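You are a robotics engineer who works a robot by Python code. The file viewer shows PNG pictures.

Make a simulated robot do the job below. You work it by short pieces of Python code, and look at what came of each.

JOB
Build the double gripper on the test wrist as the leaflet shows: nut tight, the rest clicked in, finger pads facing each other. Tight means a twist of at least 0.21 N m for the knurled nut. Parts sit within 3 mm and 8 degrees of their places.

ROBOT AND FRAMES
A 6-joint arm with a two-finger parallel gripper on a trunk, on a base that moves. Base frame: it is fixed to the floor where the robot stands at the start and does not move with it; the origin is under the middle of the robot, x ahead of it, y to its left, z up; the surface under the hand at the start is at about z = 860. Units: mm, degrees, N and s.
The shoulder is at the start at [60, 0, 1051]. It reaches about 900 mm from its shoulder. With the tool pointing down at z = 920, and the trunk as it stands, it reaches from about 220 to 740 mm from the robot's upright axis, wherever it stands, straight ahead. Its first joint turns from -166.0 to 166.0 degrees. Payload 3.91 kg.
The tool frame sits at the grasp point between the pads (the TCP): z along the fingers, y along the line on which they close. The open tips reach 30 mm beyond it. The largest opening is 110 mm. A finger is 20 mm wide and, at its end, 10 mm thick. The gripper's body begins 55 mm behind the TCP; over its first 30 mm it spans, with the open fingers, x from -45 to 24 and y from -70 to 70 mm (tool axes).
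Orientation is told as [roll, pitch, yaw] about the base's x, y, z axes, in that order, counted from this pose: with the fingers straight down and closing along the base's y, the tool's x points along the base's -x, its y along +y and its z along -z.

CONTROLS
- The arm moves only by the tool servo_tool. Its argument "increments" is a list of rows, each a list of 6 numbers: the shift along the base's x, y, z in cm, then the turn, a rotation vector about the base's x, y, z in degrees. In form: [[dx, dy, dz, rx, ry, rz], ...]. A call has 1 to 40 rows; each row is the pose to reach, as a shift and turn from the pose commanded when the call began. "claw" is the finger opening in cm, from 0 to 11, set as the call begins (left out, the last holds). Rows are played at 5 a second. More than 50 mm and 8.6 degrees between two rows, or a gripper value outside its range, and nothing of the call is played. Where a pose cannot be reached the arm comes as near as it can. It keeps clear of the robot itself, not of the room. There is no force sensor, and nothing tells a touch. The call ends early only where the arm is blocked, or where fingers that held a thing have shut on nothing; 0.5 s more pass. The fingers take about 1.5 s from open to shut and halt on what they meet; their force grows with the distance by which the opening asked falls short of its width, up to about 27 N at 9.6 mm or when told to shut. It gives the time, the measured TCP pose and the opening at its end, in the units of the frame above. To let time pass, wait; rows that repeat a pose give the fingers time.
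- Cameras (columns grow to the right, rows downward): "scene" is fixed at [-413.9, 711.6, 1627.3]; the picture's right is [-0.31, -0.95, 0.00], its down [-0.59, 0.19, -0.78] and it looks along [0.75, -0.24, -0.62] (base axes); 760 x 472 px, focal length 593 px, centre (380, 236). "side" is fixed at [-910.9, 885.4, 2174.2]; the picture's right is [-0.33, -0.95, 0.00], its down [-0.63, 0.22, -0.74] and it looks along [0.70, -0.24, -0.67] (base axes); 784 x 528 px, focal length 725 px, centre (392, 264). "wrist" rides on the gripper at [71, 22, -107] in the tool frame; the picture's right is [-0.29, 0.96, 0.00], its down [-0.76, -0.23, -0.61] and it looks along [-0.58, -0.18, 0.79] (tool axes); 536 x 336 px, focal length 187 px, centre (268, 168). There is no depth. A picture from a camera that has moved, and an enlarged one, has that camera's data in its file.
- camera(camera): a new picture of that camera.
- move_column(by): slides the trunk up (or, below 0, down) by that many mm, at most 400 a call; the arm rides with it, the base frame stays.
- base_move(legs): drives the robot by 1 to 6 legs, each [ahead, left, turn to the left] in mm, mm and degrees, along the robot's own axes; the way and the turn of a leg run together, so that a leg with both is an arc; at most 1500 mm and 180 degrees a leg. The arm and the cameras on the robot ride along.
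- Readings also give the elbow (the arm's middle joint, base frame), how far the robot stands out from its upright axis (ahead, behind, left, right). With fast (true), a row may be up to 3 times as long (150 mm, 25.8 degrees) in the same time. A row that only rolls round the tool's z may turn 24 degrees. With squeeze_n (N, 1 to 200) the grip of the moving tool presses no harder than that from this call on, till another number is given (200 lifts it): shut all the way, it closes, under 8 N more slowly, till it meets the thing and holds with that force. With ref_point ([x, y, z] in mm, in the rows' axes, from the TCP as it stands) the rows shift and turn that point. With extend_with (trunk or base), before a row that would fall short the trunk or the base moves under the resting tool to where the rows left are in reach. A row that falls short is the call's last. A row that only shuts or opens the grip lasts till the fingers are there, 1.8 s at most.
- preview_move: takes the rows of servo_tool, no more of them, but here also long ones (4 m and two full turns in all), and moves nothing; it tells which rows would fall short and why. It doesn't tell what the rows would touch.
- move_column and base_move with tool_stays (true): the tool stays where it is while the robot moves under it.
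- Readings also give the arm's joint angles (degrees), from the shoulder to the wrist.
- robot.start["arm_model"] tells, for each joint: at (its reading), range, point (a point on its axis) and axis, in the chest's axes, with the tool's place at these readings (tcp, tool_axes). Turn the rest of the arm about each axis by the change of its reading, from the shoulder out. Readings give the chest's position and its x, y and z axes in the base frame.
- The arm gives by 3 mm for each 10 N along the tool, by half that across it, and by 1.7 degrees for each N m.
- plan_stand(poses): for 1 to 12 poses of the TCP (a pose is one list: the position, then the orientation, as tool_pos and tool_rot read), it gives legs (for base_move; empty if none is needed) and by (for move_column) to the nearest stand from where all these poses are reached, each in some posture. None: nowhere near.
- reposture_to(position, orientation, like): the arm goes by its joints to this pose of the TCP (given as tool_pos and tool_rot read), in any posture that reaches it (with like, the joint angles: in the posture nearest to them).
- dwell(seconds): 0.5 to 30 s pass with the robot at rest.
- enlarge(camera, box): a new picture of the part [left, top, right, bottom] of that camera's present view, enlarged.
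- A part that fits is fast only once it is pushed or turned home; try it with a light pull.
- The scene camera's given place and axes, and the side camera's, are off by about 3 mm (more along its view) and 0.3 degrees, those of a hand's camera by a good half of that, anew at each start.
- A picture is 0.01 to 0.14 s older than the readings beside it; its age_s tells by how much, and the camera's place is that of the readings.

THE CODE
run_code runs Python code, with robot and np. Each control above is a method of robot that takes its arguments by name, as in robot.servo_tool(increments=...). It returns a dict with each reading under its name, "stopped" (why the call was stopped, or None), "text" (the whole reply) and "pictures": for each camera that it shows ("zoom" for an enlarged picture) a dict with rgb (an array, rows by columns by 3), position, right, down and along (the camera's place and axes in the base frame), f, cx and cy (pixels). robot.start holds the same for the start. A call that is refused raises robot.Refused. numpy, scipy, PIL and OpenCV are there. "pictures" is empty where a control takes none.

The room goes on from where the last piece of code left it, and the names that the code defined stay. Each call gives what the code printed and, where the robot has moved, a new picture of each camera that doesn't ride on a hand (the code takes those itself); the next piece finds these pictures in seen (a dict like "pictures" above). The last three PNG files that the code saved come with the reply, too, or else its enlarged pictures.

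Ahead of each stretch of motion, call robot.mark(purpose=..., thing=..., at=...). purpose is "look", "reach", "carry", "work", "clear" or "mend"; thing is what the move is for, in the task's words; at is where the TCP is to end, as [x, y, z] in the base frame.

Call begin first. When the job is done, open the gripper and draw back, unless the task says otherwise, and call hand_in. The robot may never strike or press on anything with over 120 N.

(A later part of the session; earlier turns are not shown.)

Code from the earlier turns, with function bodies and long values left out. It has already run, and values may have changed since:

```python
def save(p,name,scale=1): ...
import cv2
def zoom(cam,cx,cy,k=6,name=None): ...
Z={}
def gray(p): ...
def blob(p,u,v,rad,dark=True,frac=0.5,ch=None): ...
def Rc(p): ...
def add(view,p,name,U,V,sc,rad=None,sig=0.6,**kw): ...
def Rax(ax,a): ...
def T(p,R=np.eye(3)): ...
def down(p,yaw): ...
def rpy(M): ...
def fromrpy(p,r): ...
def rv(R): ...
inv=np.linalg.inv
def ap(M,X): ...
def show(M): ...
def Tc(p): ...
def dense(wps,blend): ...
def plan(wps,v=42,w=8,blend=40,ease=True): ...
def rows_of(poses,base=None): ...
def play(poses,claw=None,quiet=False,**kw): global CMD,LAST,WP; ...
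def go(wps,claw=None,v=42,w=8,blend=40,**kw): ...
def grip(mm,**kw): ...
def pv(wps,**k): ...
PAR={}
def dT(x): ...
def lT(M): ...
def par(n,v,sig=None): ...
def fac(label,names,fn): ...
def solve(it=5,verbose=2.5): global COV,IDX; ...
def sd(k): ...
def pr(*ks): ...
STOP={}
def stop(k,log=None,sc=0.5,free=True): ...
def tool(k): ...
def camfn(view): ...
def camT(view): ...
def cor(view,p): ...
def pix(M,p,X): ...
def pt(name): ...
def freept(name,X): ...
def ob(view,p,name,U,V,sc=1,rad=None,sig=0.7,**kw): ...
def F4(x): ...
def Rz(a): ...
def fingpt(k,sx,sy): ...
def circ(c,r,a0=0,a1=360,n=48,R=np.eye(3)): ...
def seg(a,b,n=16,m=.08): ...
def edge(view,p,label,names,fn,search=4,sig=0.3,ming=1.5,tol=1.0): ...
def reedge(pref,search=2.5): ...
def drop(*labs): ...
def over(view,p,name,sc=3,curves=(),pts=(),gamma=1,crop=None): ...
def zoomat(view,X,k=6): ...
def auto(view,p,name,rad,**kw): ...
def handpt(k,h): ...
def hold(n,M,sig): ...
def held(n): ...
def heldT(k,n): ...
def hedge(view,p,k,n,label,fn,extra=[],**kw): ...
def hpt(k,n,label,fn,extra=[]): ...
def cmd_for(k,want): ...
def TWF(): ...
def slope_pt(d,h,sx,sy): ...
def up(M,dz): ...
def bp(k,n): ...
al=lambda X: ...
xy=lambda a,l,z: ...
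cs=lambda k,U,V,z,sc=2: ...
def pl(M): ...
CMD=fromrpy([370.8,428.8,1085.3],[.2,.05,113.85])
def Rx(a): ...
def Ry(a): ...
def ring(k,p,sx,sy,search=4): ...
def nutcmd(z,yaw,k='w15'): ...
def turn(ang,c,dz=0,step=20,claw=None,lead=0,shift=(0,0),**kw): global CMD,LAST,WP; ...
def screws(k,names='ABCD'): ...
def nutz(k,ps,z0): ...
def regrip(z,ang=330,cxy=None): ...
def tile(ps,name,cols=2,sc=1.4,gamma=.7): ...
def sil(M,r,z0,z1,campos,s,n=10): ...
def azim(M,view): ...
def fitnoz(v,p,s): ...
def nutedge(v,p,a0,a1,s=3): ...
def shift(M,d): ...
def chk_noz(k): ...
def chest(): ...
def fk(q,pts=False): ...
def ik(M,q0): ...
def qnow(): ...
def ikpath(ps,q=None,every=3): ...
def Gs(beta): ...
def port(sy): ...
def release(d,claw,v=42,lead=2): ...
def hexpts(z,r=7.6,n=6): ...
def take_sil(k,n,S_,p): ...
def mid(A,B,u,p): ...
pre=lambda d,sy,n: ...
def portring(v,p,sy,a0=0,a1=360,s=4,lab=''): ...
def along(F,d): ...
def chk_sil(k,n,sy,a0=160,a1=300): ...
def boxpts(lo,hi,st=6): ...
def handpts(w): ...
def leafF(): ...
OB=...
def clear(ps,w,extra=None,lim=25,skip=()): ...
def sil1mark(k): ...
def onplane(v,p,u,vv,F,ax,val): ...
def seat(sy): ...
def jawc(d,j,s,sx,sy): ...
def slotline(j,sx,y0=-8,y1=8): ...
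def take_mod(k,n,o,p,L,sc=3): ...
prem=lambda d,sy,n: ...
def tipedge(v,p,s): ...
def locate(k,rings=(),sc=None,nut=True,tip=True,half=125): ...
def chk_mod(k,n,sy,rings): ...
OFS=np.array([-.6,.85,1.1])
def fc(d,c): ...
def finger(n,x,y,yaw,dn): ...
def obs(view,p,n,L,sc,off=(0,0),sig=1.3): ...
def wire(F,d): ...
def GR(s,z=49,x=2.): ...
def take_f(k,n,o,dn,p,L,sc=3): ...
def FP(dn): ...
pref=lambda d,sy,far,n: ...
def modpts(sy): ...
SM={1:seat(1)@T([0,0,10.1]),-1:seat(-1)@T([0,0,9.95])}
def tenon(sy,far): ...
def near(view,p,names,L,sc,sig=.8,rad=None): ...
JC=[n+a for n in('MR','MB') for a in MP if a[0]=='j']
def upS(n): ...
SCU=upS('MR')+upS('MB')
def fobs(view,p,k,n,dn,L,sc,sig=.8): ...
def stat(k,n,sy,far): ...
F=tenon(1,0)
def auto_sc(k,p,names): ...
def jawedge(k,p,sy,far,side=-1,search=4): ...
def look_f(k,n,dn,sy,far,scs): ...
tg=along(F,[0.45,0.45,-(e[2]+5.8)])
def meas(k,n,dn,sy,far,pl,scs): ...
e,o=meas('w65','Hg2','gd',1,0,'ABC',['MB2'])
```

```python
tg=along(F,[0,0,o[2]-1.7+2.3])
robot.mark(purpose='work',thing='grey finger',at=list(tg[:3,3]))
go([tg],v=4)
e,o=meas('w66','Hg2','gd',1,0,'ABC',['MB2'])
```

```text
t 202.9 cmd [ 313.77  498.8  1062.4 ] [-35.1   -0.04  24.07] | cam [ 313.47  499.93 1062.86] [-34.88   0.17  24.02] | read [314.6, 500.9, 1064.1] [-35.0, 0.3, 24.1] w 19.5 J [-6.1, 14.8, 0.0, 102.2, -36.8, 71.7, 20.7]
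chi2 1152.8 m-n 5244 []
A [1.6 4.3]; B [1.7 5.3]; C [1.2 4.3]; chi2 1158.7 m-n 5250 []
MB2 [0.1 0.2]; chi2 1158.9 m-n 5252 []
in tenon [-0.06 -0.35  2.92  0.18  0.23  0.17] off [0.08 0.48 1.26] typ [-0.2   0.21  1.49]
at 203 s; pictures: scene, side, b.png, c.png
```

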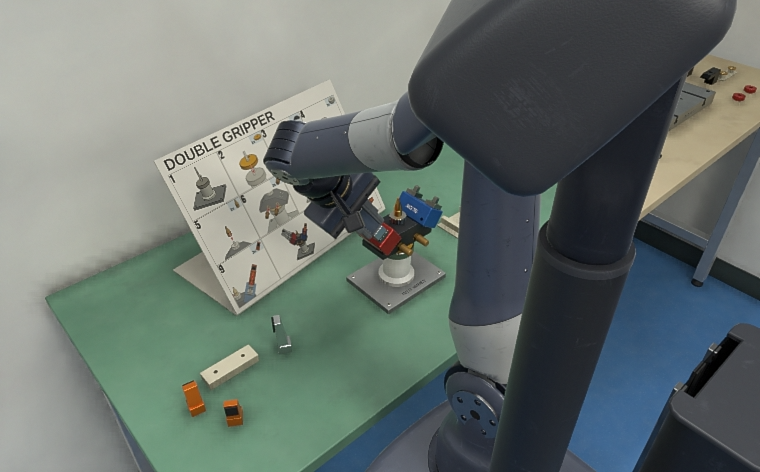

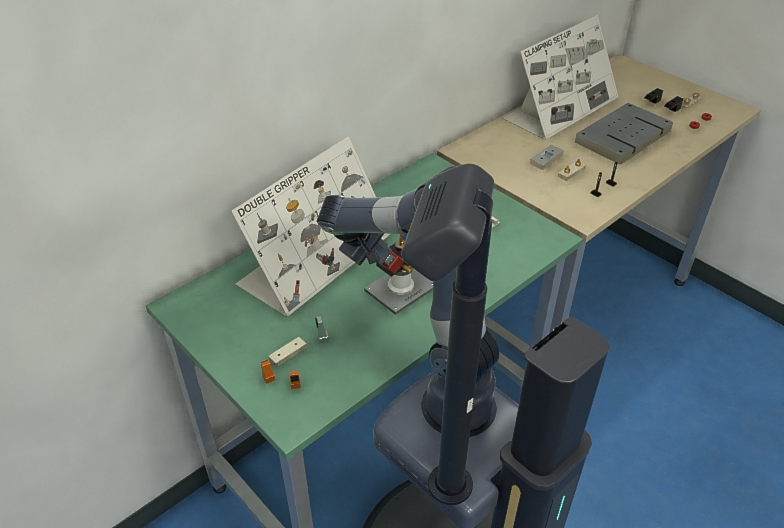

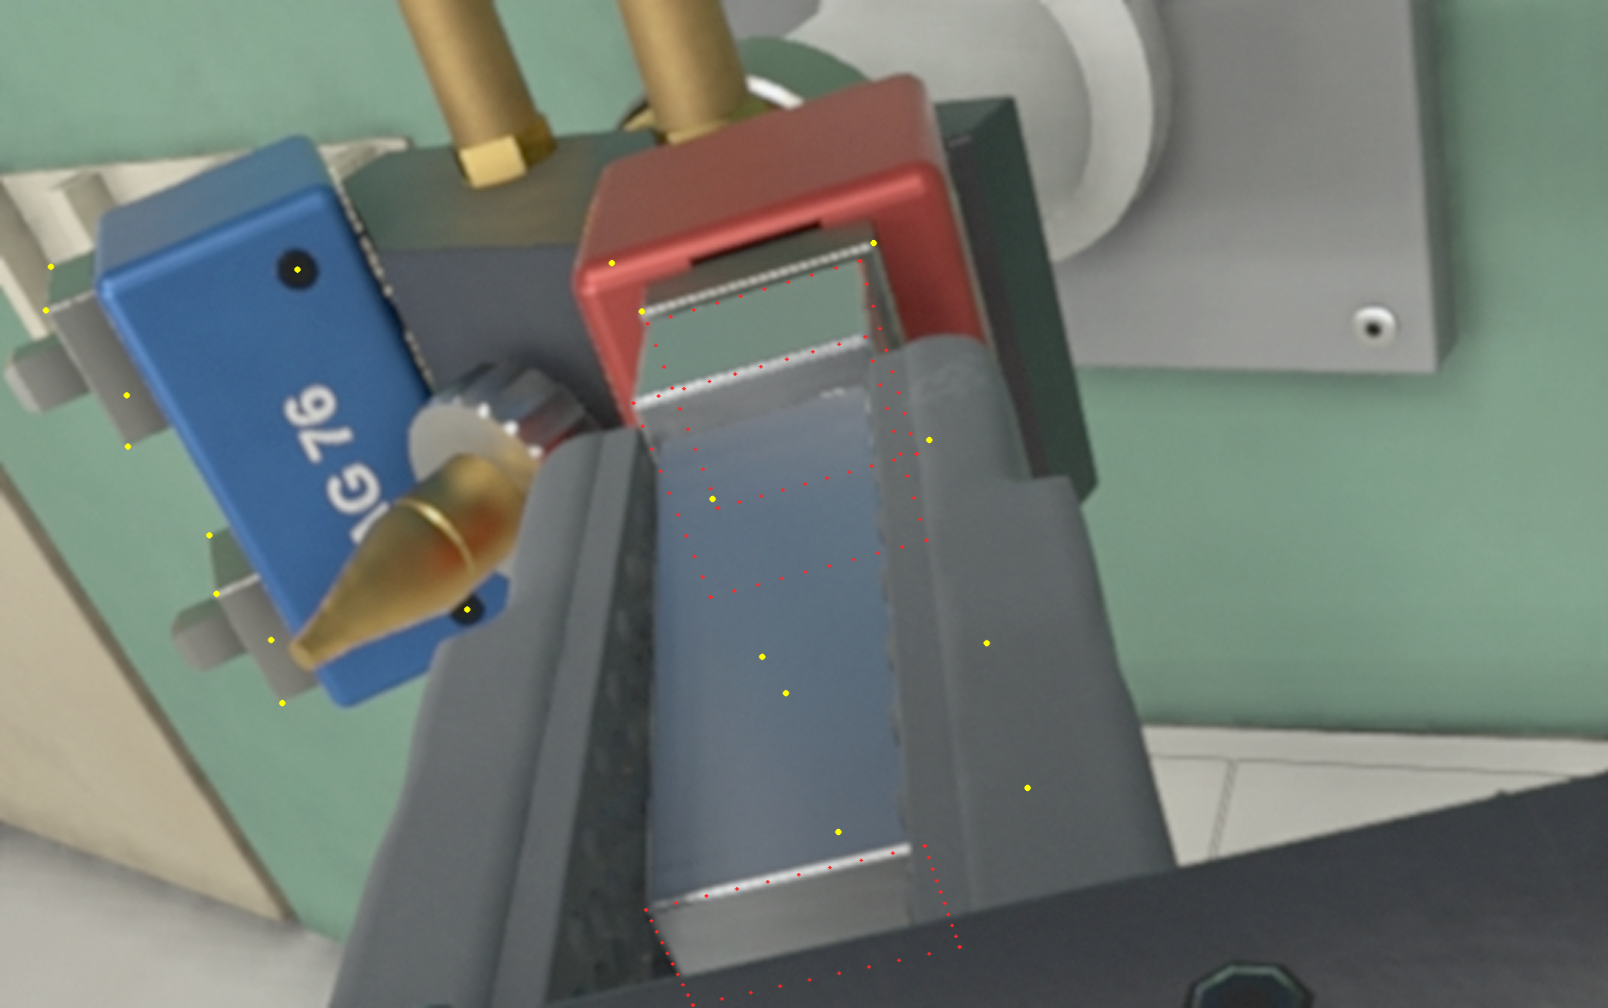

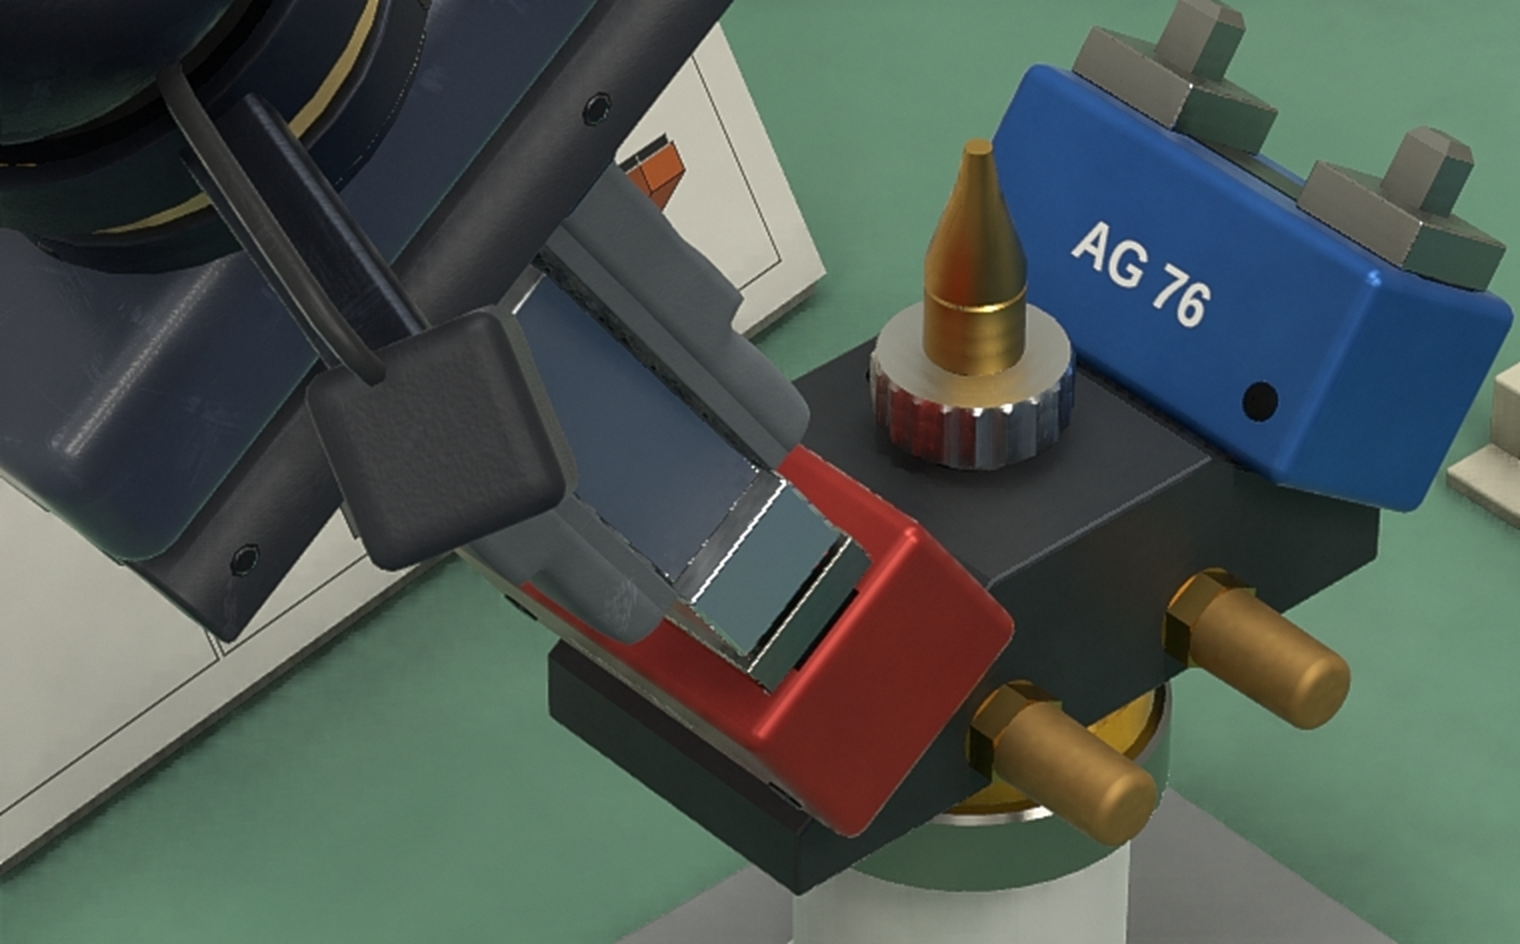

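```python
U=along(F,[-0.1,0.2,11.5]);tg=along(F,[-0.1,0.2,-(e[2]-1.08)-8.3])
robot.mark(purpose='mend',thing='grey finger',at=list(U[:3,3]))
go([U],v=6)
stop('w67',sc=4);solve(2,9);screws('w67','ABC');solve(2,9);e,o=stat('w67','Hg2',1,0)
if abs(e[0]+.2)<.8 and abs(e[1])<.8:
    robot.mark(purpose='work',thing='grey finger',at=list(tg[:3,3]))
    go([tg],v=4)
    e,o=meas('w68','Hg2','gd',1,0,'ABC',['MB2'])
```

```text
t 204.0 cmd [ 310.94  504.94 1071.71] [-35.1   -0.04  24.07] | cam [ 310.01  504.97 1072.9 ] [-35.07   0.27  23.97] | read [310.6, 506.3, 1072.1] [-35.0, 0.3, 24.1] w 19.5 J [-7.2, 14.0, 0.0, 101.2, -36.4, 73.7, 20.5]
chi2 1163.4 m-n 5264 []
A [ 1.3 -2.4]; B [ 1.5 -2.7]; C [ 0.9 -2.3]; chi2 1165.4 m-n 5270 []
in tenon [-0.29 -0.57 14.75  0.08  0.19  0.18] off [-0.05  0.07  1.58] typ [-0.2   0.21  1.49]
t 205.7 cmd [ 315.96  493.59 1053.97] [-35.1   -0.04  24.07] | cam [ 313.12  498.52 1062.34] [-35.12   0.05  24.14] | read [312.8, 499.1, 1059.8] [-35.1, 0.1, 24.1] w 19.5 J [-5.8, 15.0, 0.0, 102.4, -37.1, 71.1, 20.8]
chi2 1180.2 m-n 5282 []
A [-0.  -1.5]; B [-0.2 -1.7]; C [-0.2 -1.1]; chi2 1180.9 m-n 5288 []
MB2 [ 0.1 -0.3]; chi2 1181.3 m-n 5290 []
in tenon [-0.58  0.16  1.04  0.06  0.04  0.14] off [-0.34  0.8   9.49] typ [-0.2   0.21  1.49]
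at 206 s; pictures: scene, side, b.png, c.png
```

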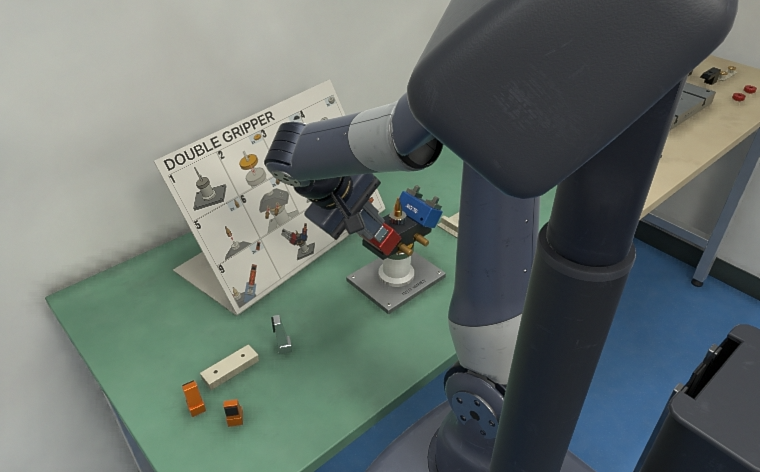

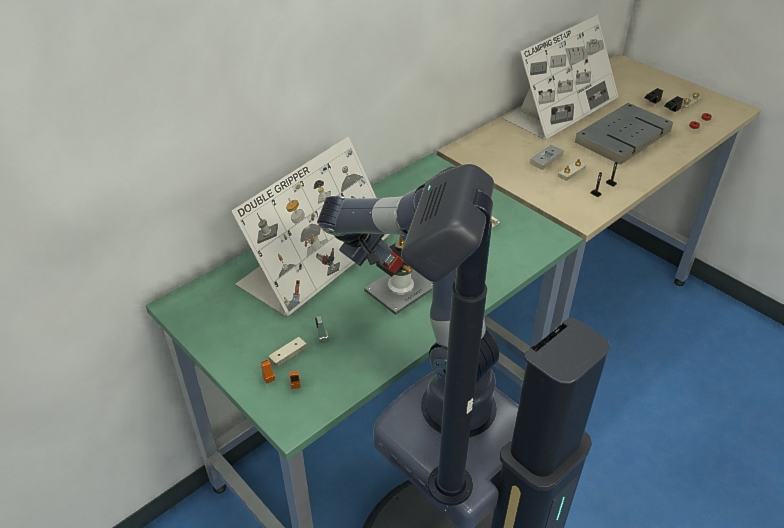

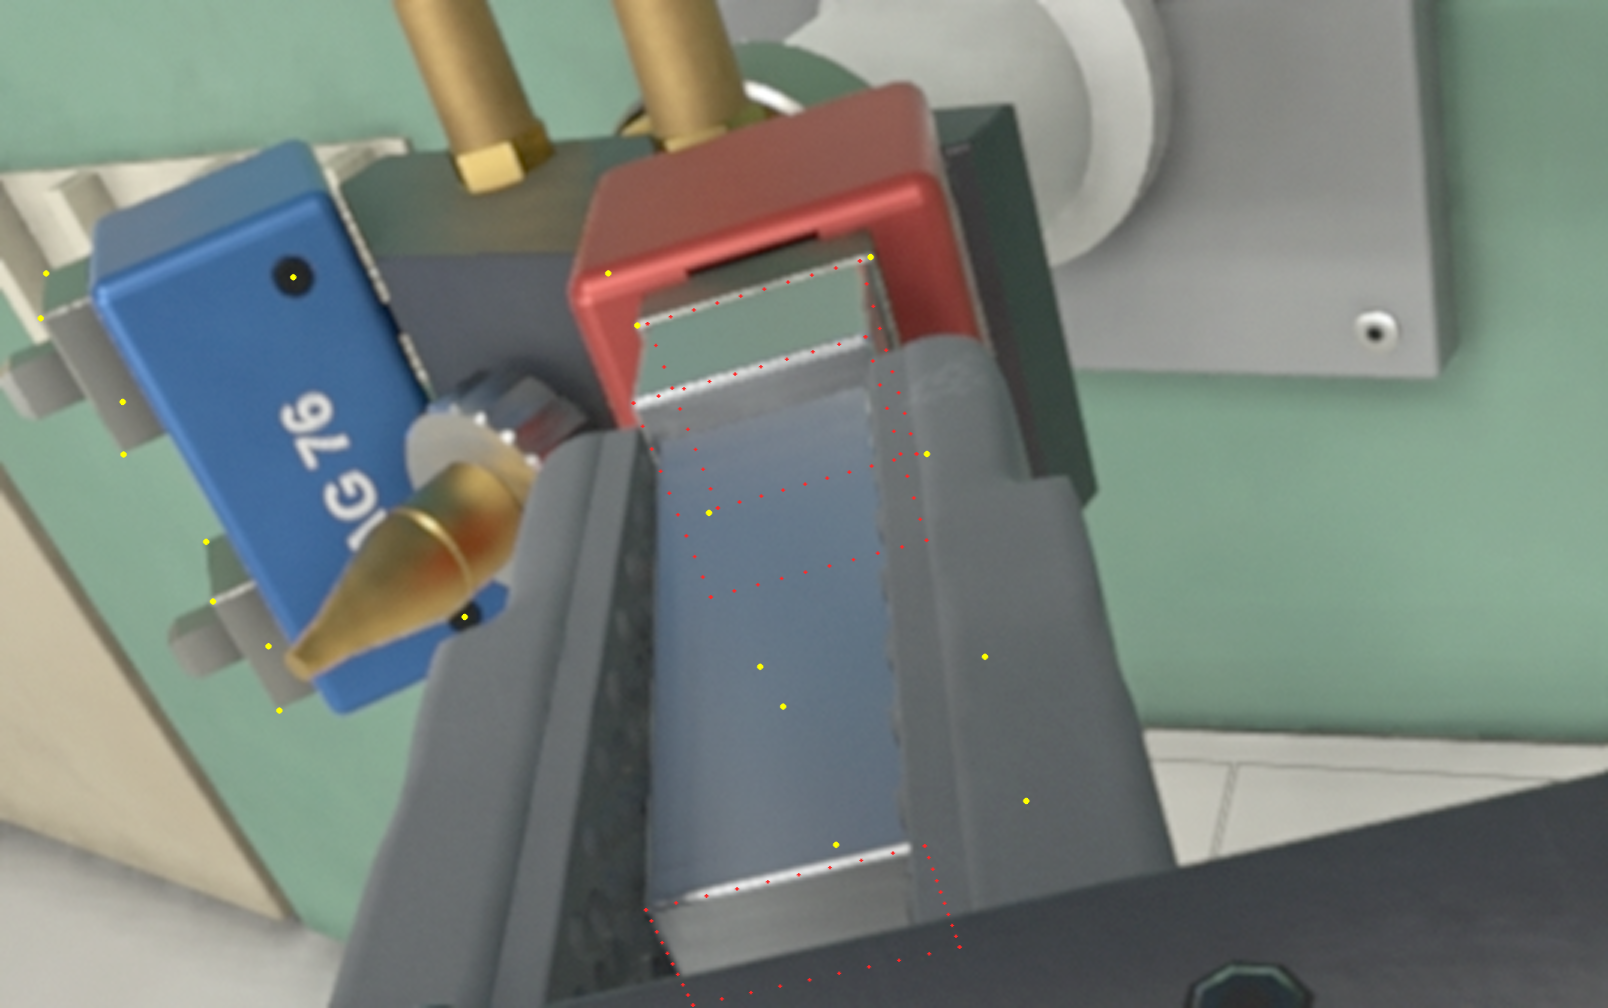

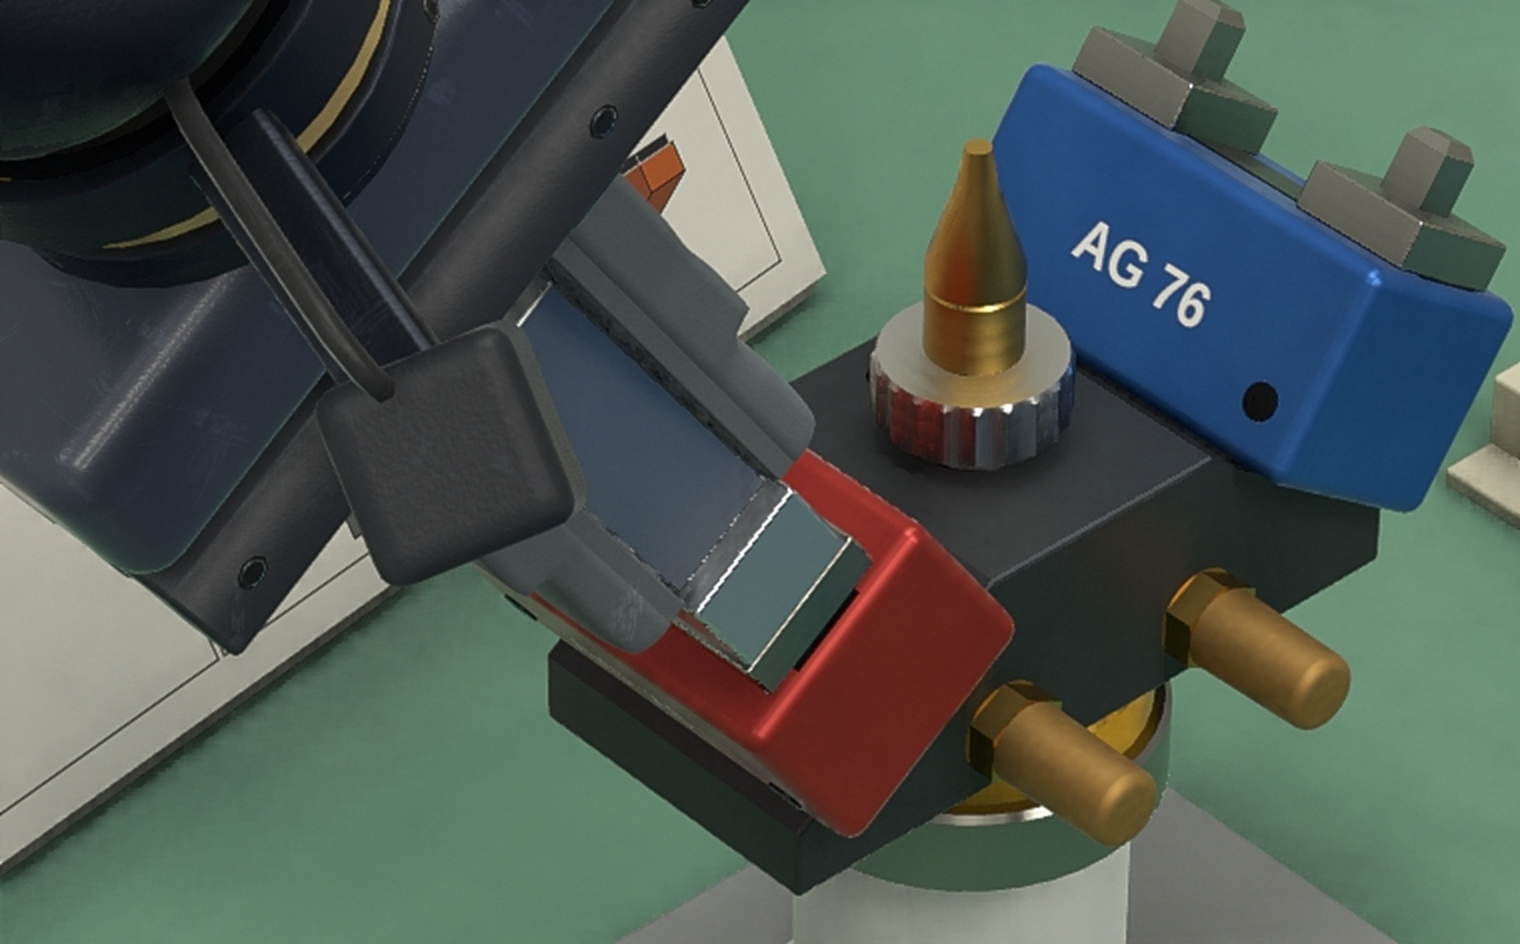

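```python
def pull(F,dz):
    play([along(F,[0,0,dz*u]) for u in(.2,.5,.75,.9,.97,1)])
tg=along(F,[0,0,o[2]-0.25])
robot.mark(purpose='work',thing='grey finger',at=list(tg[:3,3]))
pull(F,o[2]-0.25)
e,o=meas('w69','Hg2','gd',1,0,'ABC',['MB2'])
def shiftpx(p,q,box):
    a,b=[gray(x)[box[1]:box[3],box[0]:box[2]].astype('float32') for x in(p,q)]
    W=np.eye(2,3,dtype='float32');_,W=cv2.findTransformECC(a,b,W,cv2.MOTION_TRANSLATION,(3,100,1e-6),None,3);return W[:,2].round(2)
for k in('w65','w66','w69'):print(k,'finger in scene',shiftpx(Z['sw68'],Z['s'+k],(335,235,385,290)),'module in wrist',shiftpx(Z['w68'],Z[k],(190,20,330,80)))
```

```text
t 207.0 cmd [ 313.82  498.44 1061.54] [-35.1   -0.04  24.07] | cam [ 313.33  498.53 1060.93] [-34.85   0.16  24.11] | read [313.0, 499.1, 1059.9] [-35.0, 0.2, 24.1] w 19.5 J [-6.0, 14.8, 0.0, 102.4, -36.9, 71.4, 20.9]
chi2 1185.4 m-n 5302 []
A [ 2.1 -2. ]; B [ 2.4 -2. ]; C [ 2.7 -1.5]; chi2 1189.2 m-n 5308 []
MB2 [ 0.2 -0.4]; chi2 1190.0 m-n 5310 []
in tenon [-0.55  0.05  0.97  0.16  0.13  0.18] off [-0.32  0.71  0.17] typ [-0.2   0.21  1.49]
w65 finger in scene [-0.25 -0.08] module in wrist [-0.09 -0.16]
w66 finger in scene [-3.02 -4.11] module in wrist [ 0.27 -2.29]
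w69 finger in scene [-0.05 -0.61] module in wrist [-0.14  0.23]
at 207 s; pictures: scene, side, b.png, c.png
```

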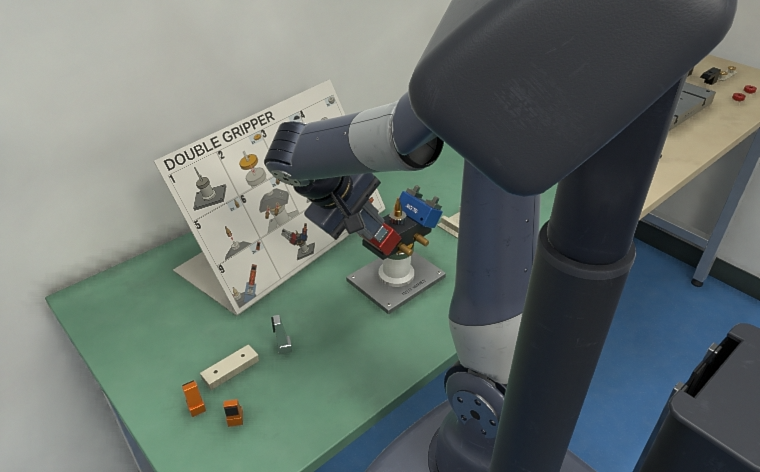

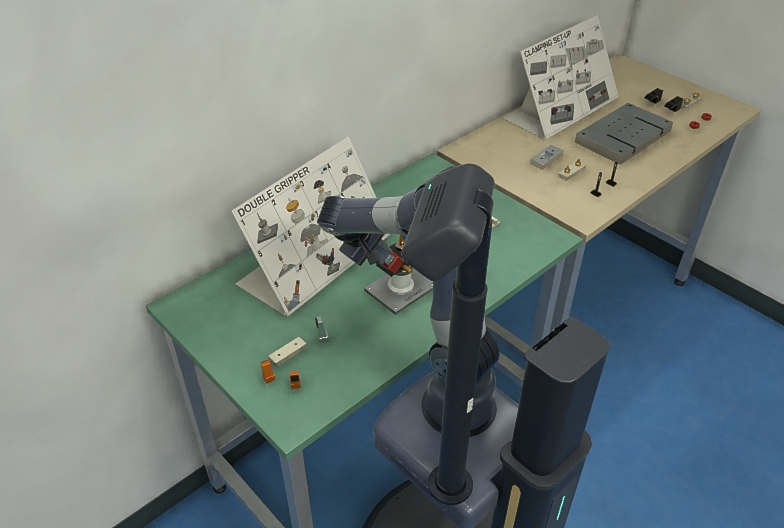

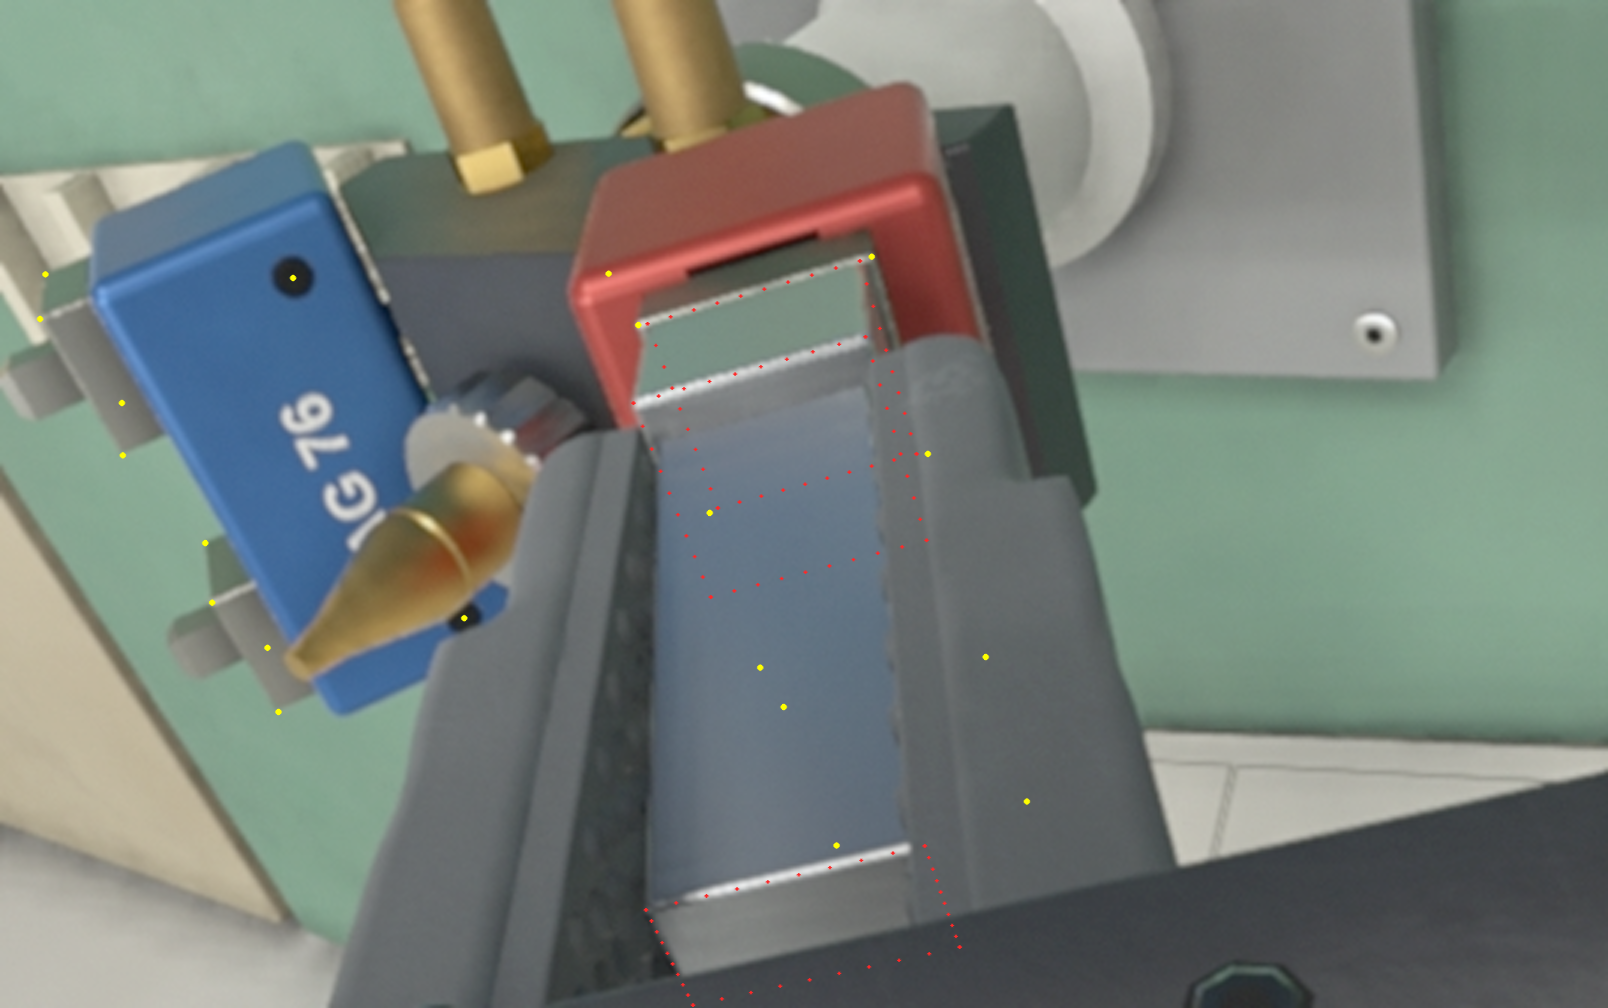

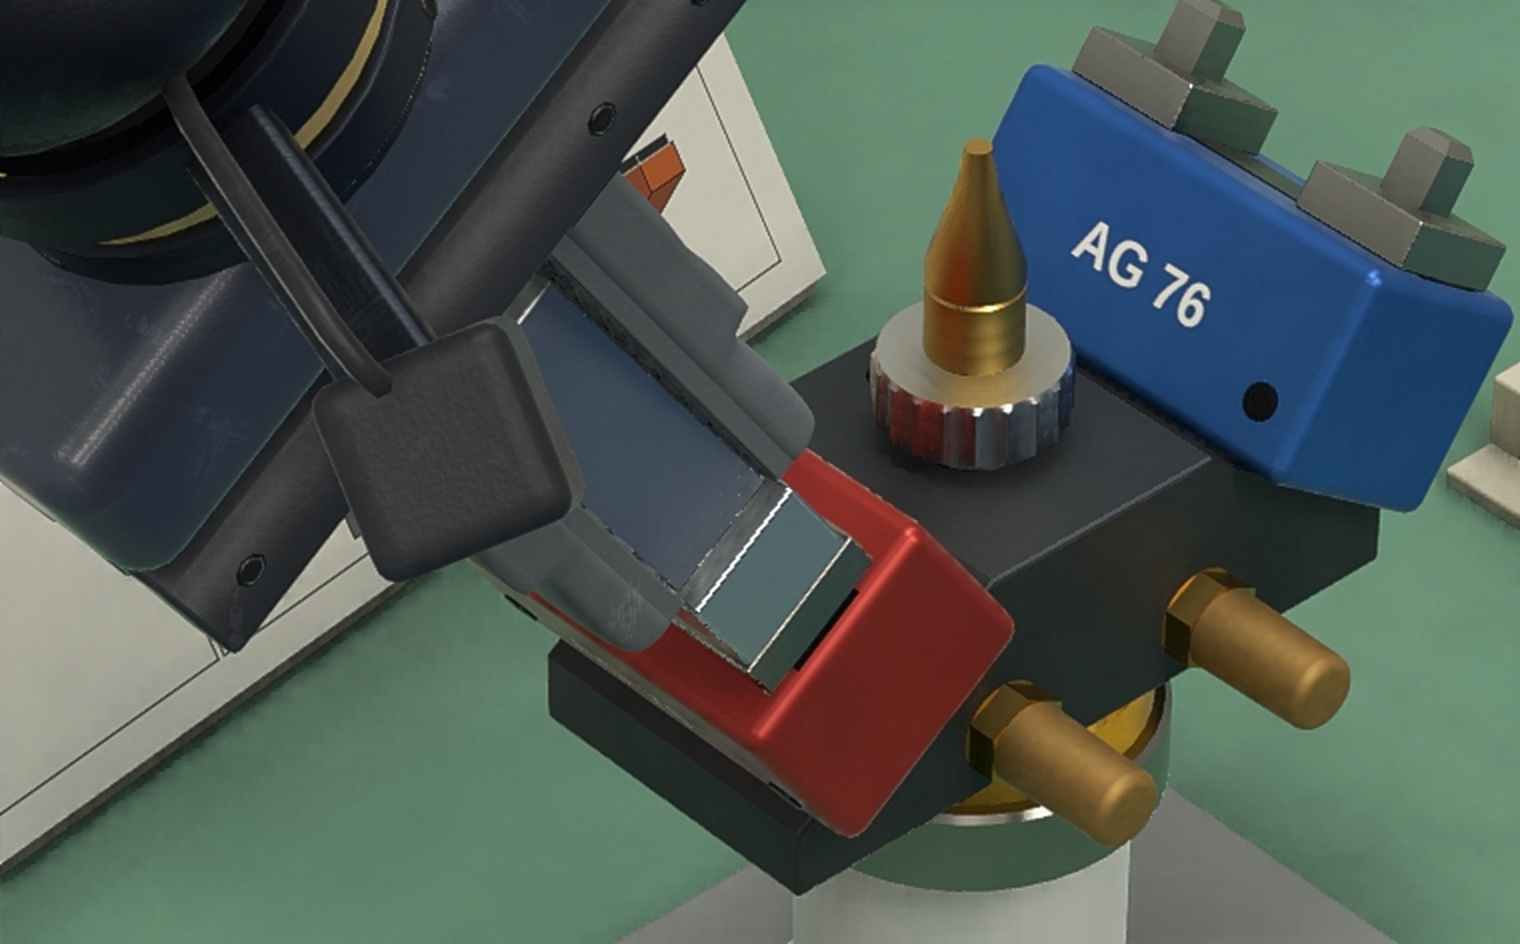

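```python
d=-CMD[:3,2]*68
robot.mark(purpose='clear',thing='grey finger',at=list(CMD[:3,3]+d))
release(d,44)
stop('w70',sc=4);solve(2,9);screws('w70','ABC');solve(2,9)
OB['fr0']=(tenon(1,0),[-10.6,-10.6,0],[13.5,10.6,72])
p=Z['w70']=zoom('wrist',258,105,4)
over('w70',p,'b.png',3,curves=wire(tenon(1,0)@T([0,0,.4]),PAR['gd']),gamma=.7)
Z['sw70']=zoom('scene',380,225,6);over('scene',Z['sw70'],'c.png',2,curves=wire(tenon(1,0)@T([0,0,.4]),PAR['gd']))
Fg=F4(PAR['G1']);G=shift(Fg@GR(1,49.3),-OFS);P1=up(G,72)
c=al(CMD[:3,3]);print(c,al(G[:3,3]))
W1=mid(CMD,G,.55,xy(503,462,1085))
wps=[W1,P1,G];vv=[42,40,22]
ps=plan(wps,v=vv,blend=35)
clear(ps,44,lim=40);ikpath(ps,every=2);print(robot.preview_move(increments=rows_of(ps))['text'])
```

```text
t 209.1 cmd [ 297.83  534.12 1117.18] [-35.1   -0.04  24.07] | cam [ 296.07  534.37 1119.34] [-34.88   0.19  24.05] | read [296.4, 535.0, 1118.2] [-35.0, 0.2, 24.1] w 43.6 J [-12.3, 11.4, 0.0, 95.7, -34.3, 83.1, 19.7]
chi2 1193.5 m-n 5322 []
A [1.  0.8]; B [ 1. -0.]; C [ 0.1 -0.2]; chi2 1196.4 m-n 5328 []
[ 489.33  366.81 1117.18] [512.95 493.1  908.21]
clearance {'table': (19.3, 20), 'g1': (11.3, 17), 'fr0': (18.8, 1)} rows 21
0 [ 490.  371. 1116.] [-12.  12.  95. -34.  84.  23.] 0.0 wrist [ 493.  487. 1285.]
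2 [ 493.  391. 1109.] [-13.  15.  92. -29.  87.  36.] 0.0 wrist [ 509.  497. 1283.]
4 [ 496.  413. 1102.] [-14.  17.  89. -24.  89.  51.] 0.0 wrist [ 523.  505. 1282.]
6 [ 499.  434. 1094.] [-14.  19.  87. -19.  89.  66.] 0.0 wrist [ 533.  511. 1281.]
8 [ 502.  453. 1083.] [-14.  20.  87. -13.  87.  80.] 0.0 wrist [ 537.  511. 1276.]
10 [ 505.  468. 1062.] [-14.  21.  89.  -9.  82.  94.] 0.0 wrist [ 537.  508. 1261.]
12 [ 508.  477. 1033.] [-13.  22.  92.  -5.  74. 108.] 0.0 wrist [ 532.  501. 1236.]
14 [ 511.  486. 1004.] [-13.  23.  97.  -2.  65. 121.] 0.0 wrist [ 523.  495. 1208.]
16 [512. 492. 972.] [-12.  24. 101.  -0.  55. 132.] 0.0 wrist [ 512.  492. 1177.]
18 [513. 493. 929.] [-13.  29. 103.  -0.  48. 132.] 0.0 wrist [ 513.  493. 1134.]
20 [513. 493. 908.] [-13.  32. 104.  -0.  44. 132.] 0.0 wrist [ 513.  493. 1113.]
max joint step 7.4
every row is in reach
at 209 s; pictures: scene, side, b.png, c.png
```

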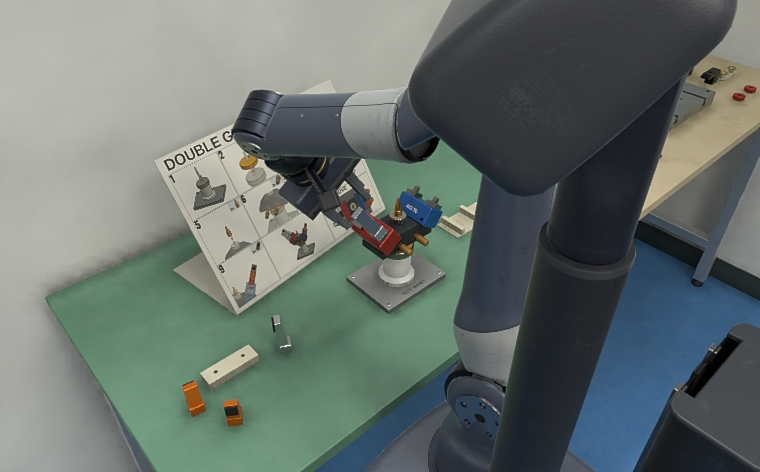

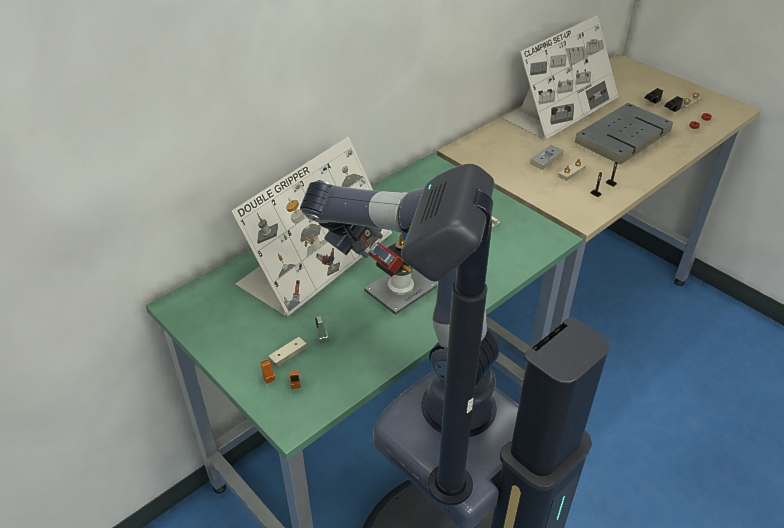

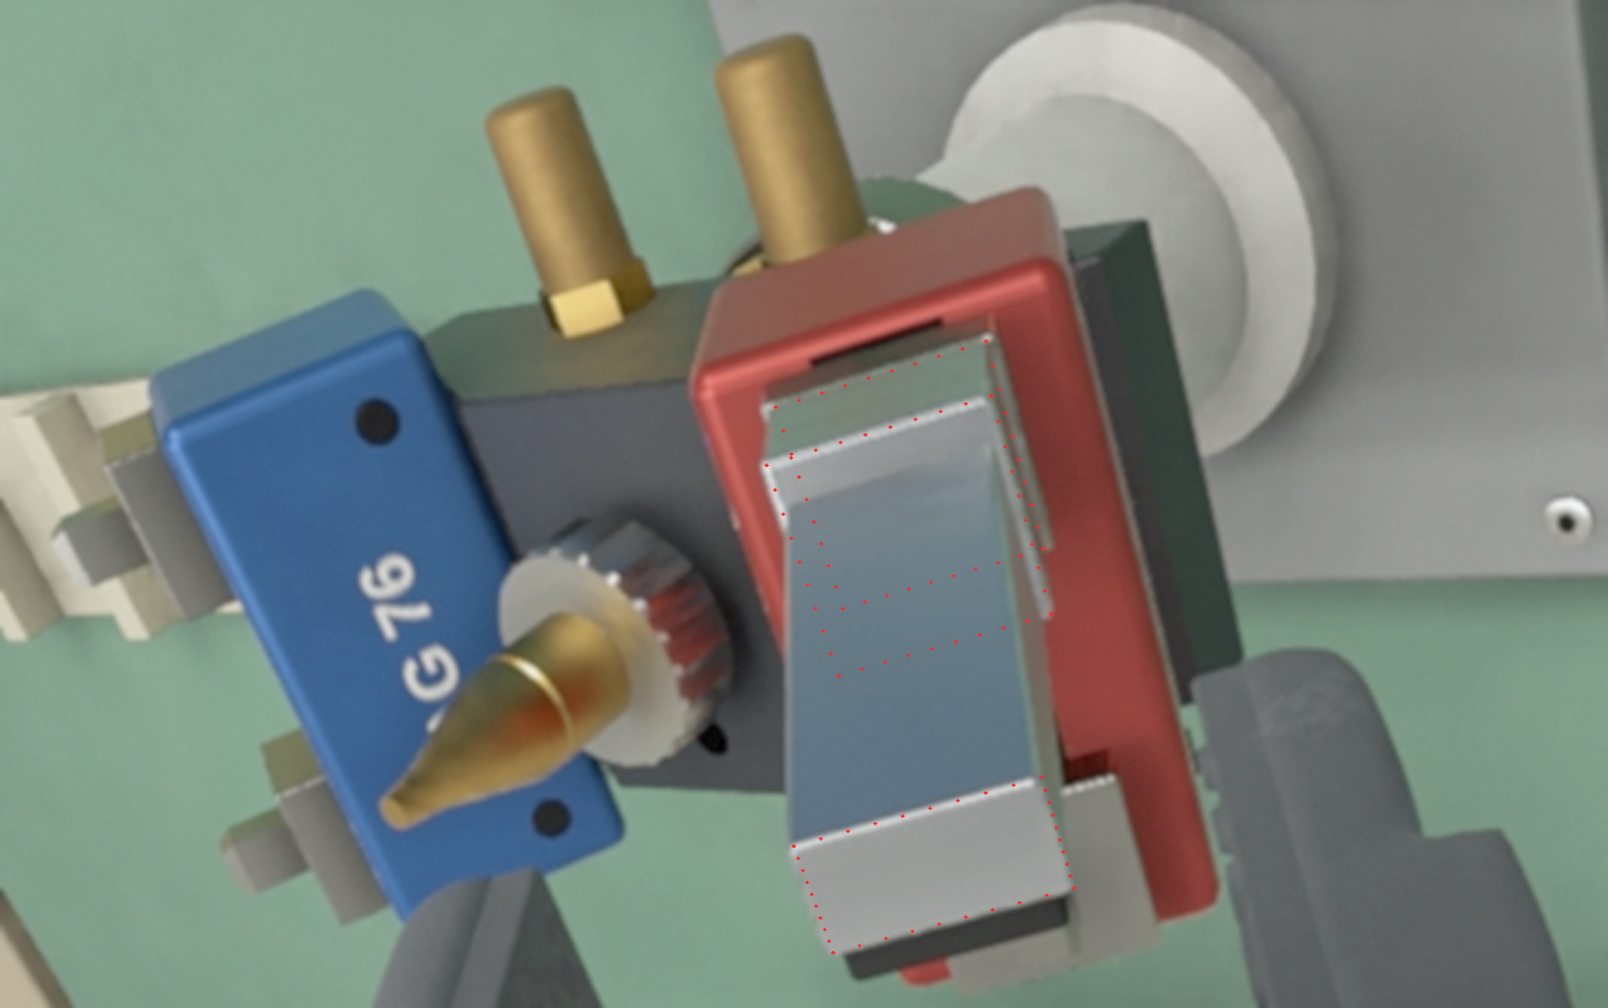

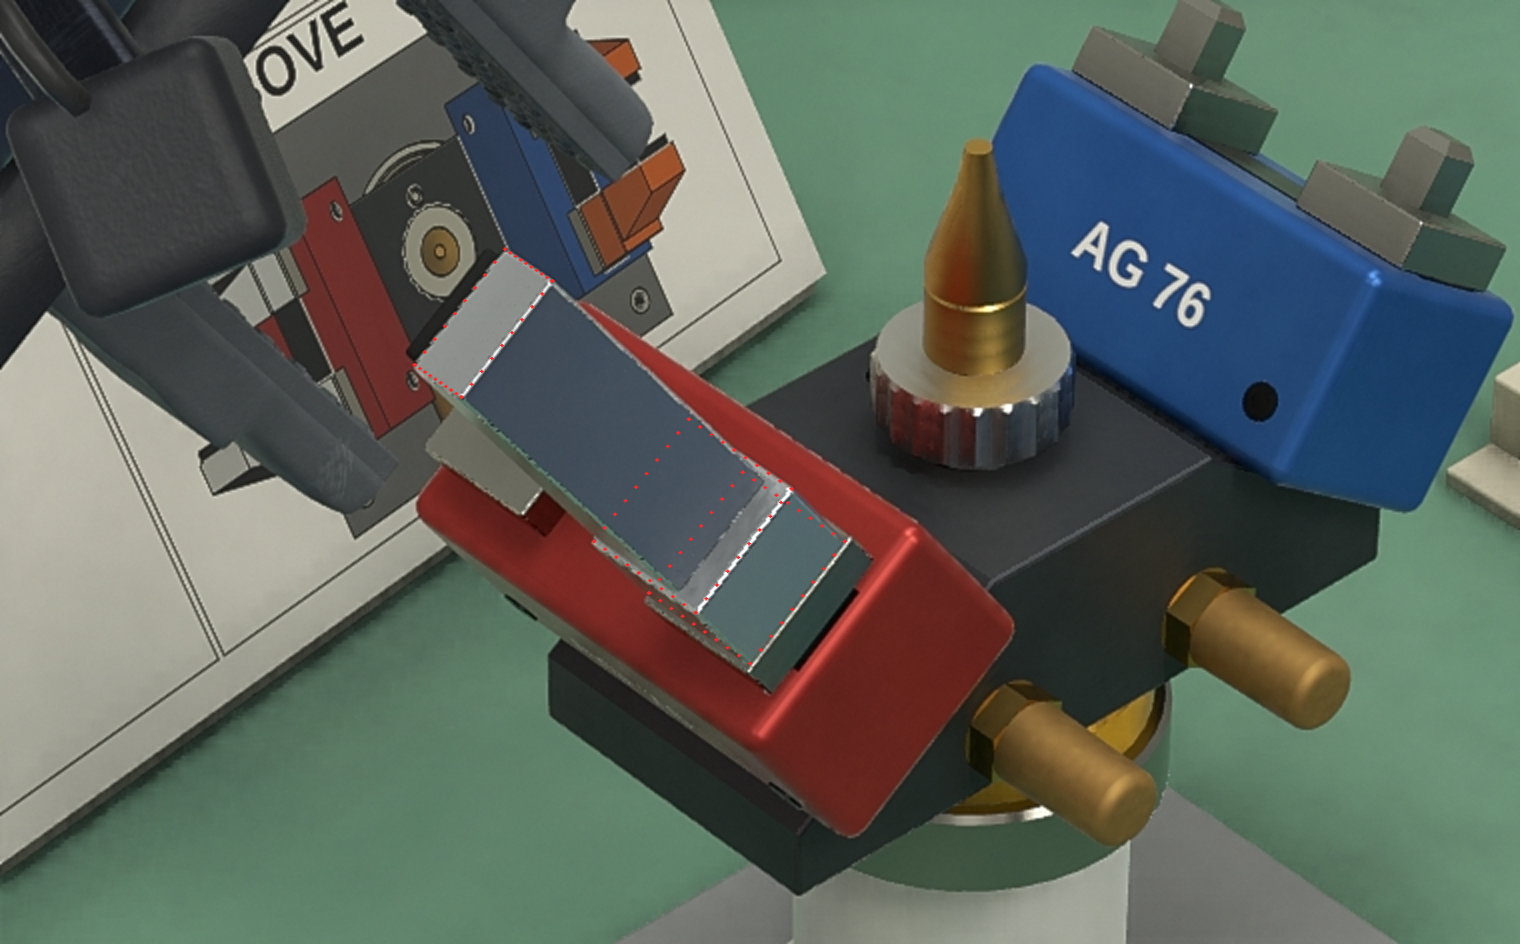

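```python
robot.mark(purpose='reach',thing='grey finger',at=list(G[:3,3]))
play(ps)
stop('w71',sc=1.5);solve(2,9)
Z['w71']=zoom('wrist',268,155,3.6)
over('w71',Z['w71'],'a.png',3,curves=wire(Fg,PAR['gd']),gamma=.7)
print(lT(inv(Fg@GR(1))@tool('w71')))
```

```text
t 213.6 cmd [268.04 659.11 908.21] [  0.     0.   -94.73] | cam [268.66 659.66 910.58] [  0.23   0.11 -94.65] | read [267.7, 658.8, 909.5] [0.2, 0.1, -94.7] w 43.6 J [-12.7, 31.6, 0.0, 103.9, 0.0, 44.2, 131.6]
chi2 1202.4 m-n 5340 []
[-0.76  0.71 -1.11 -0.16  0.1  -0.04]
at 214 s; pictures: scene, side, a.png
```

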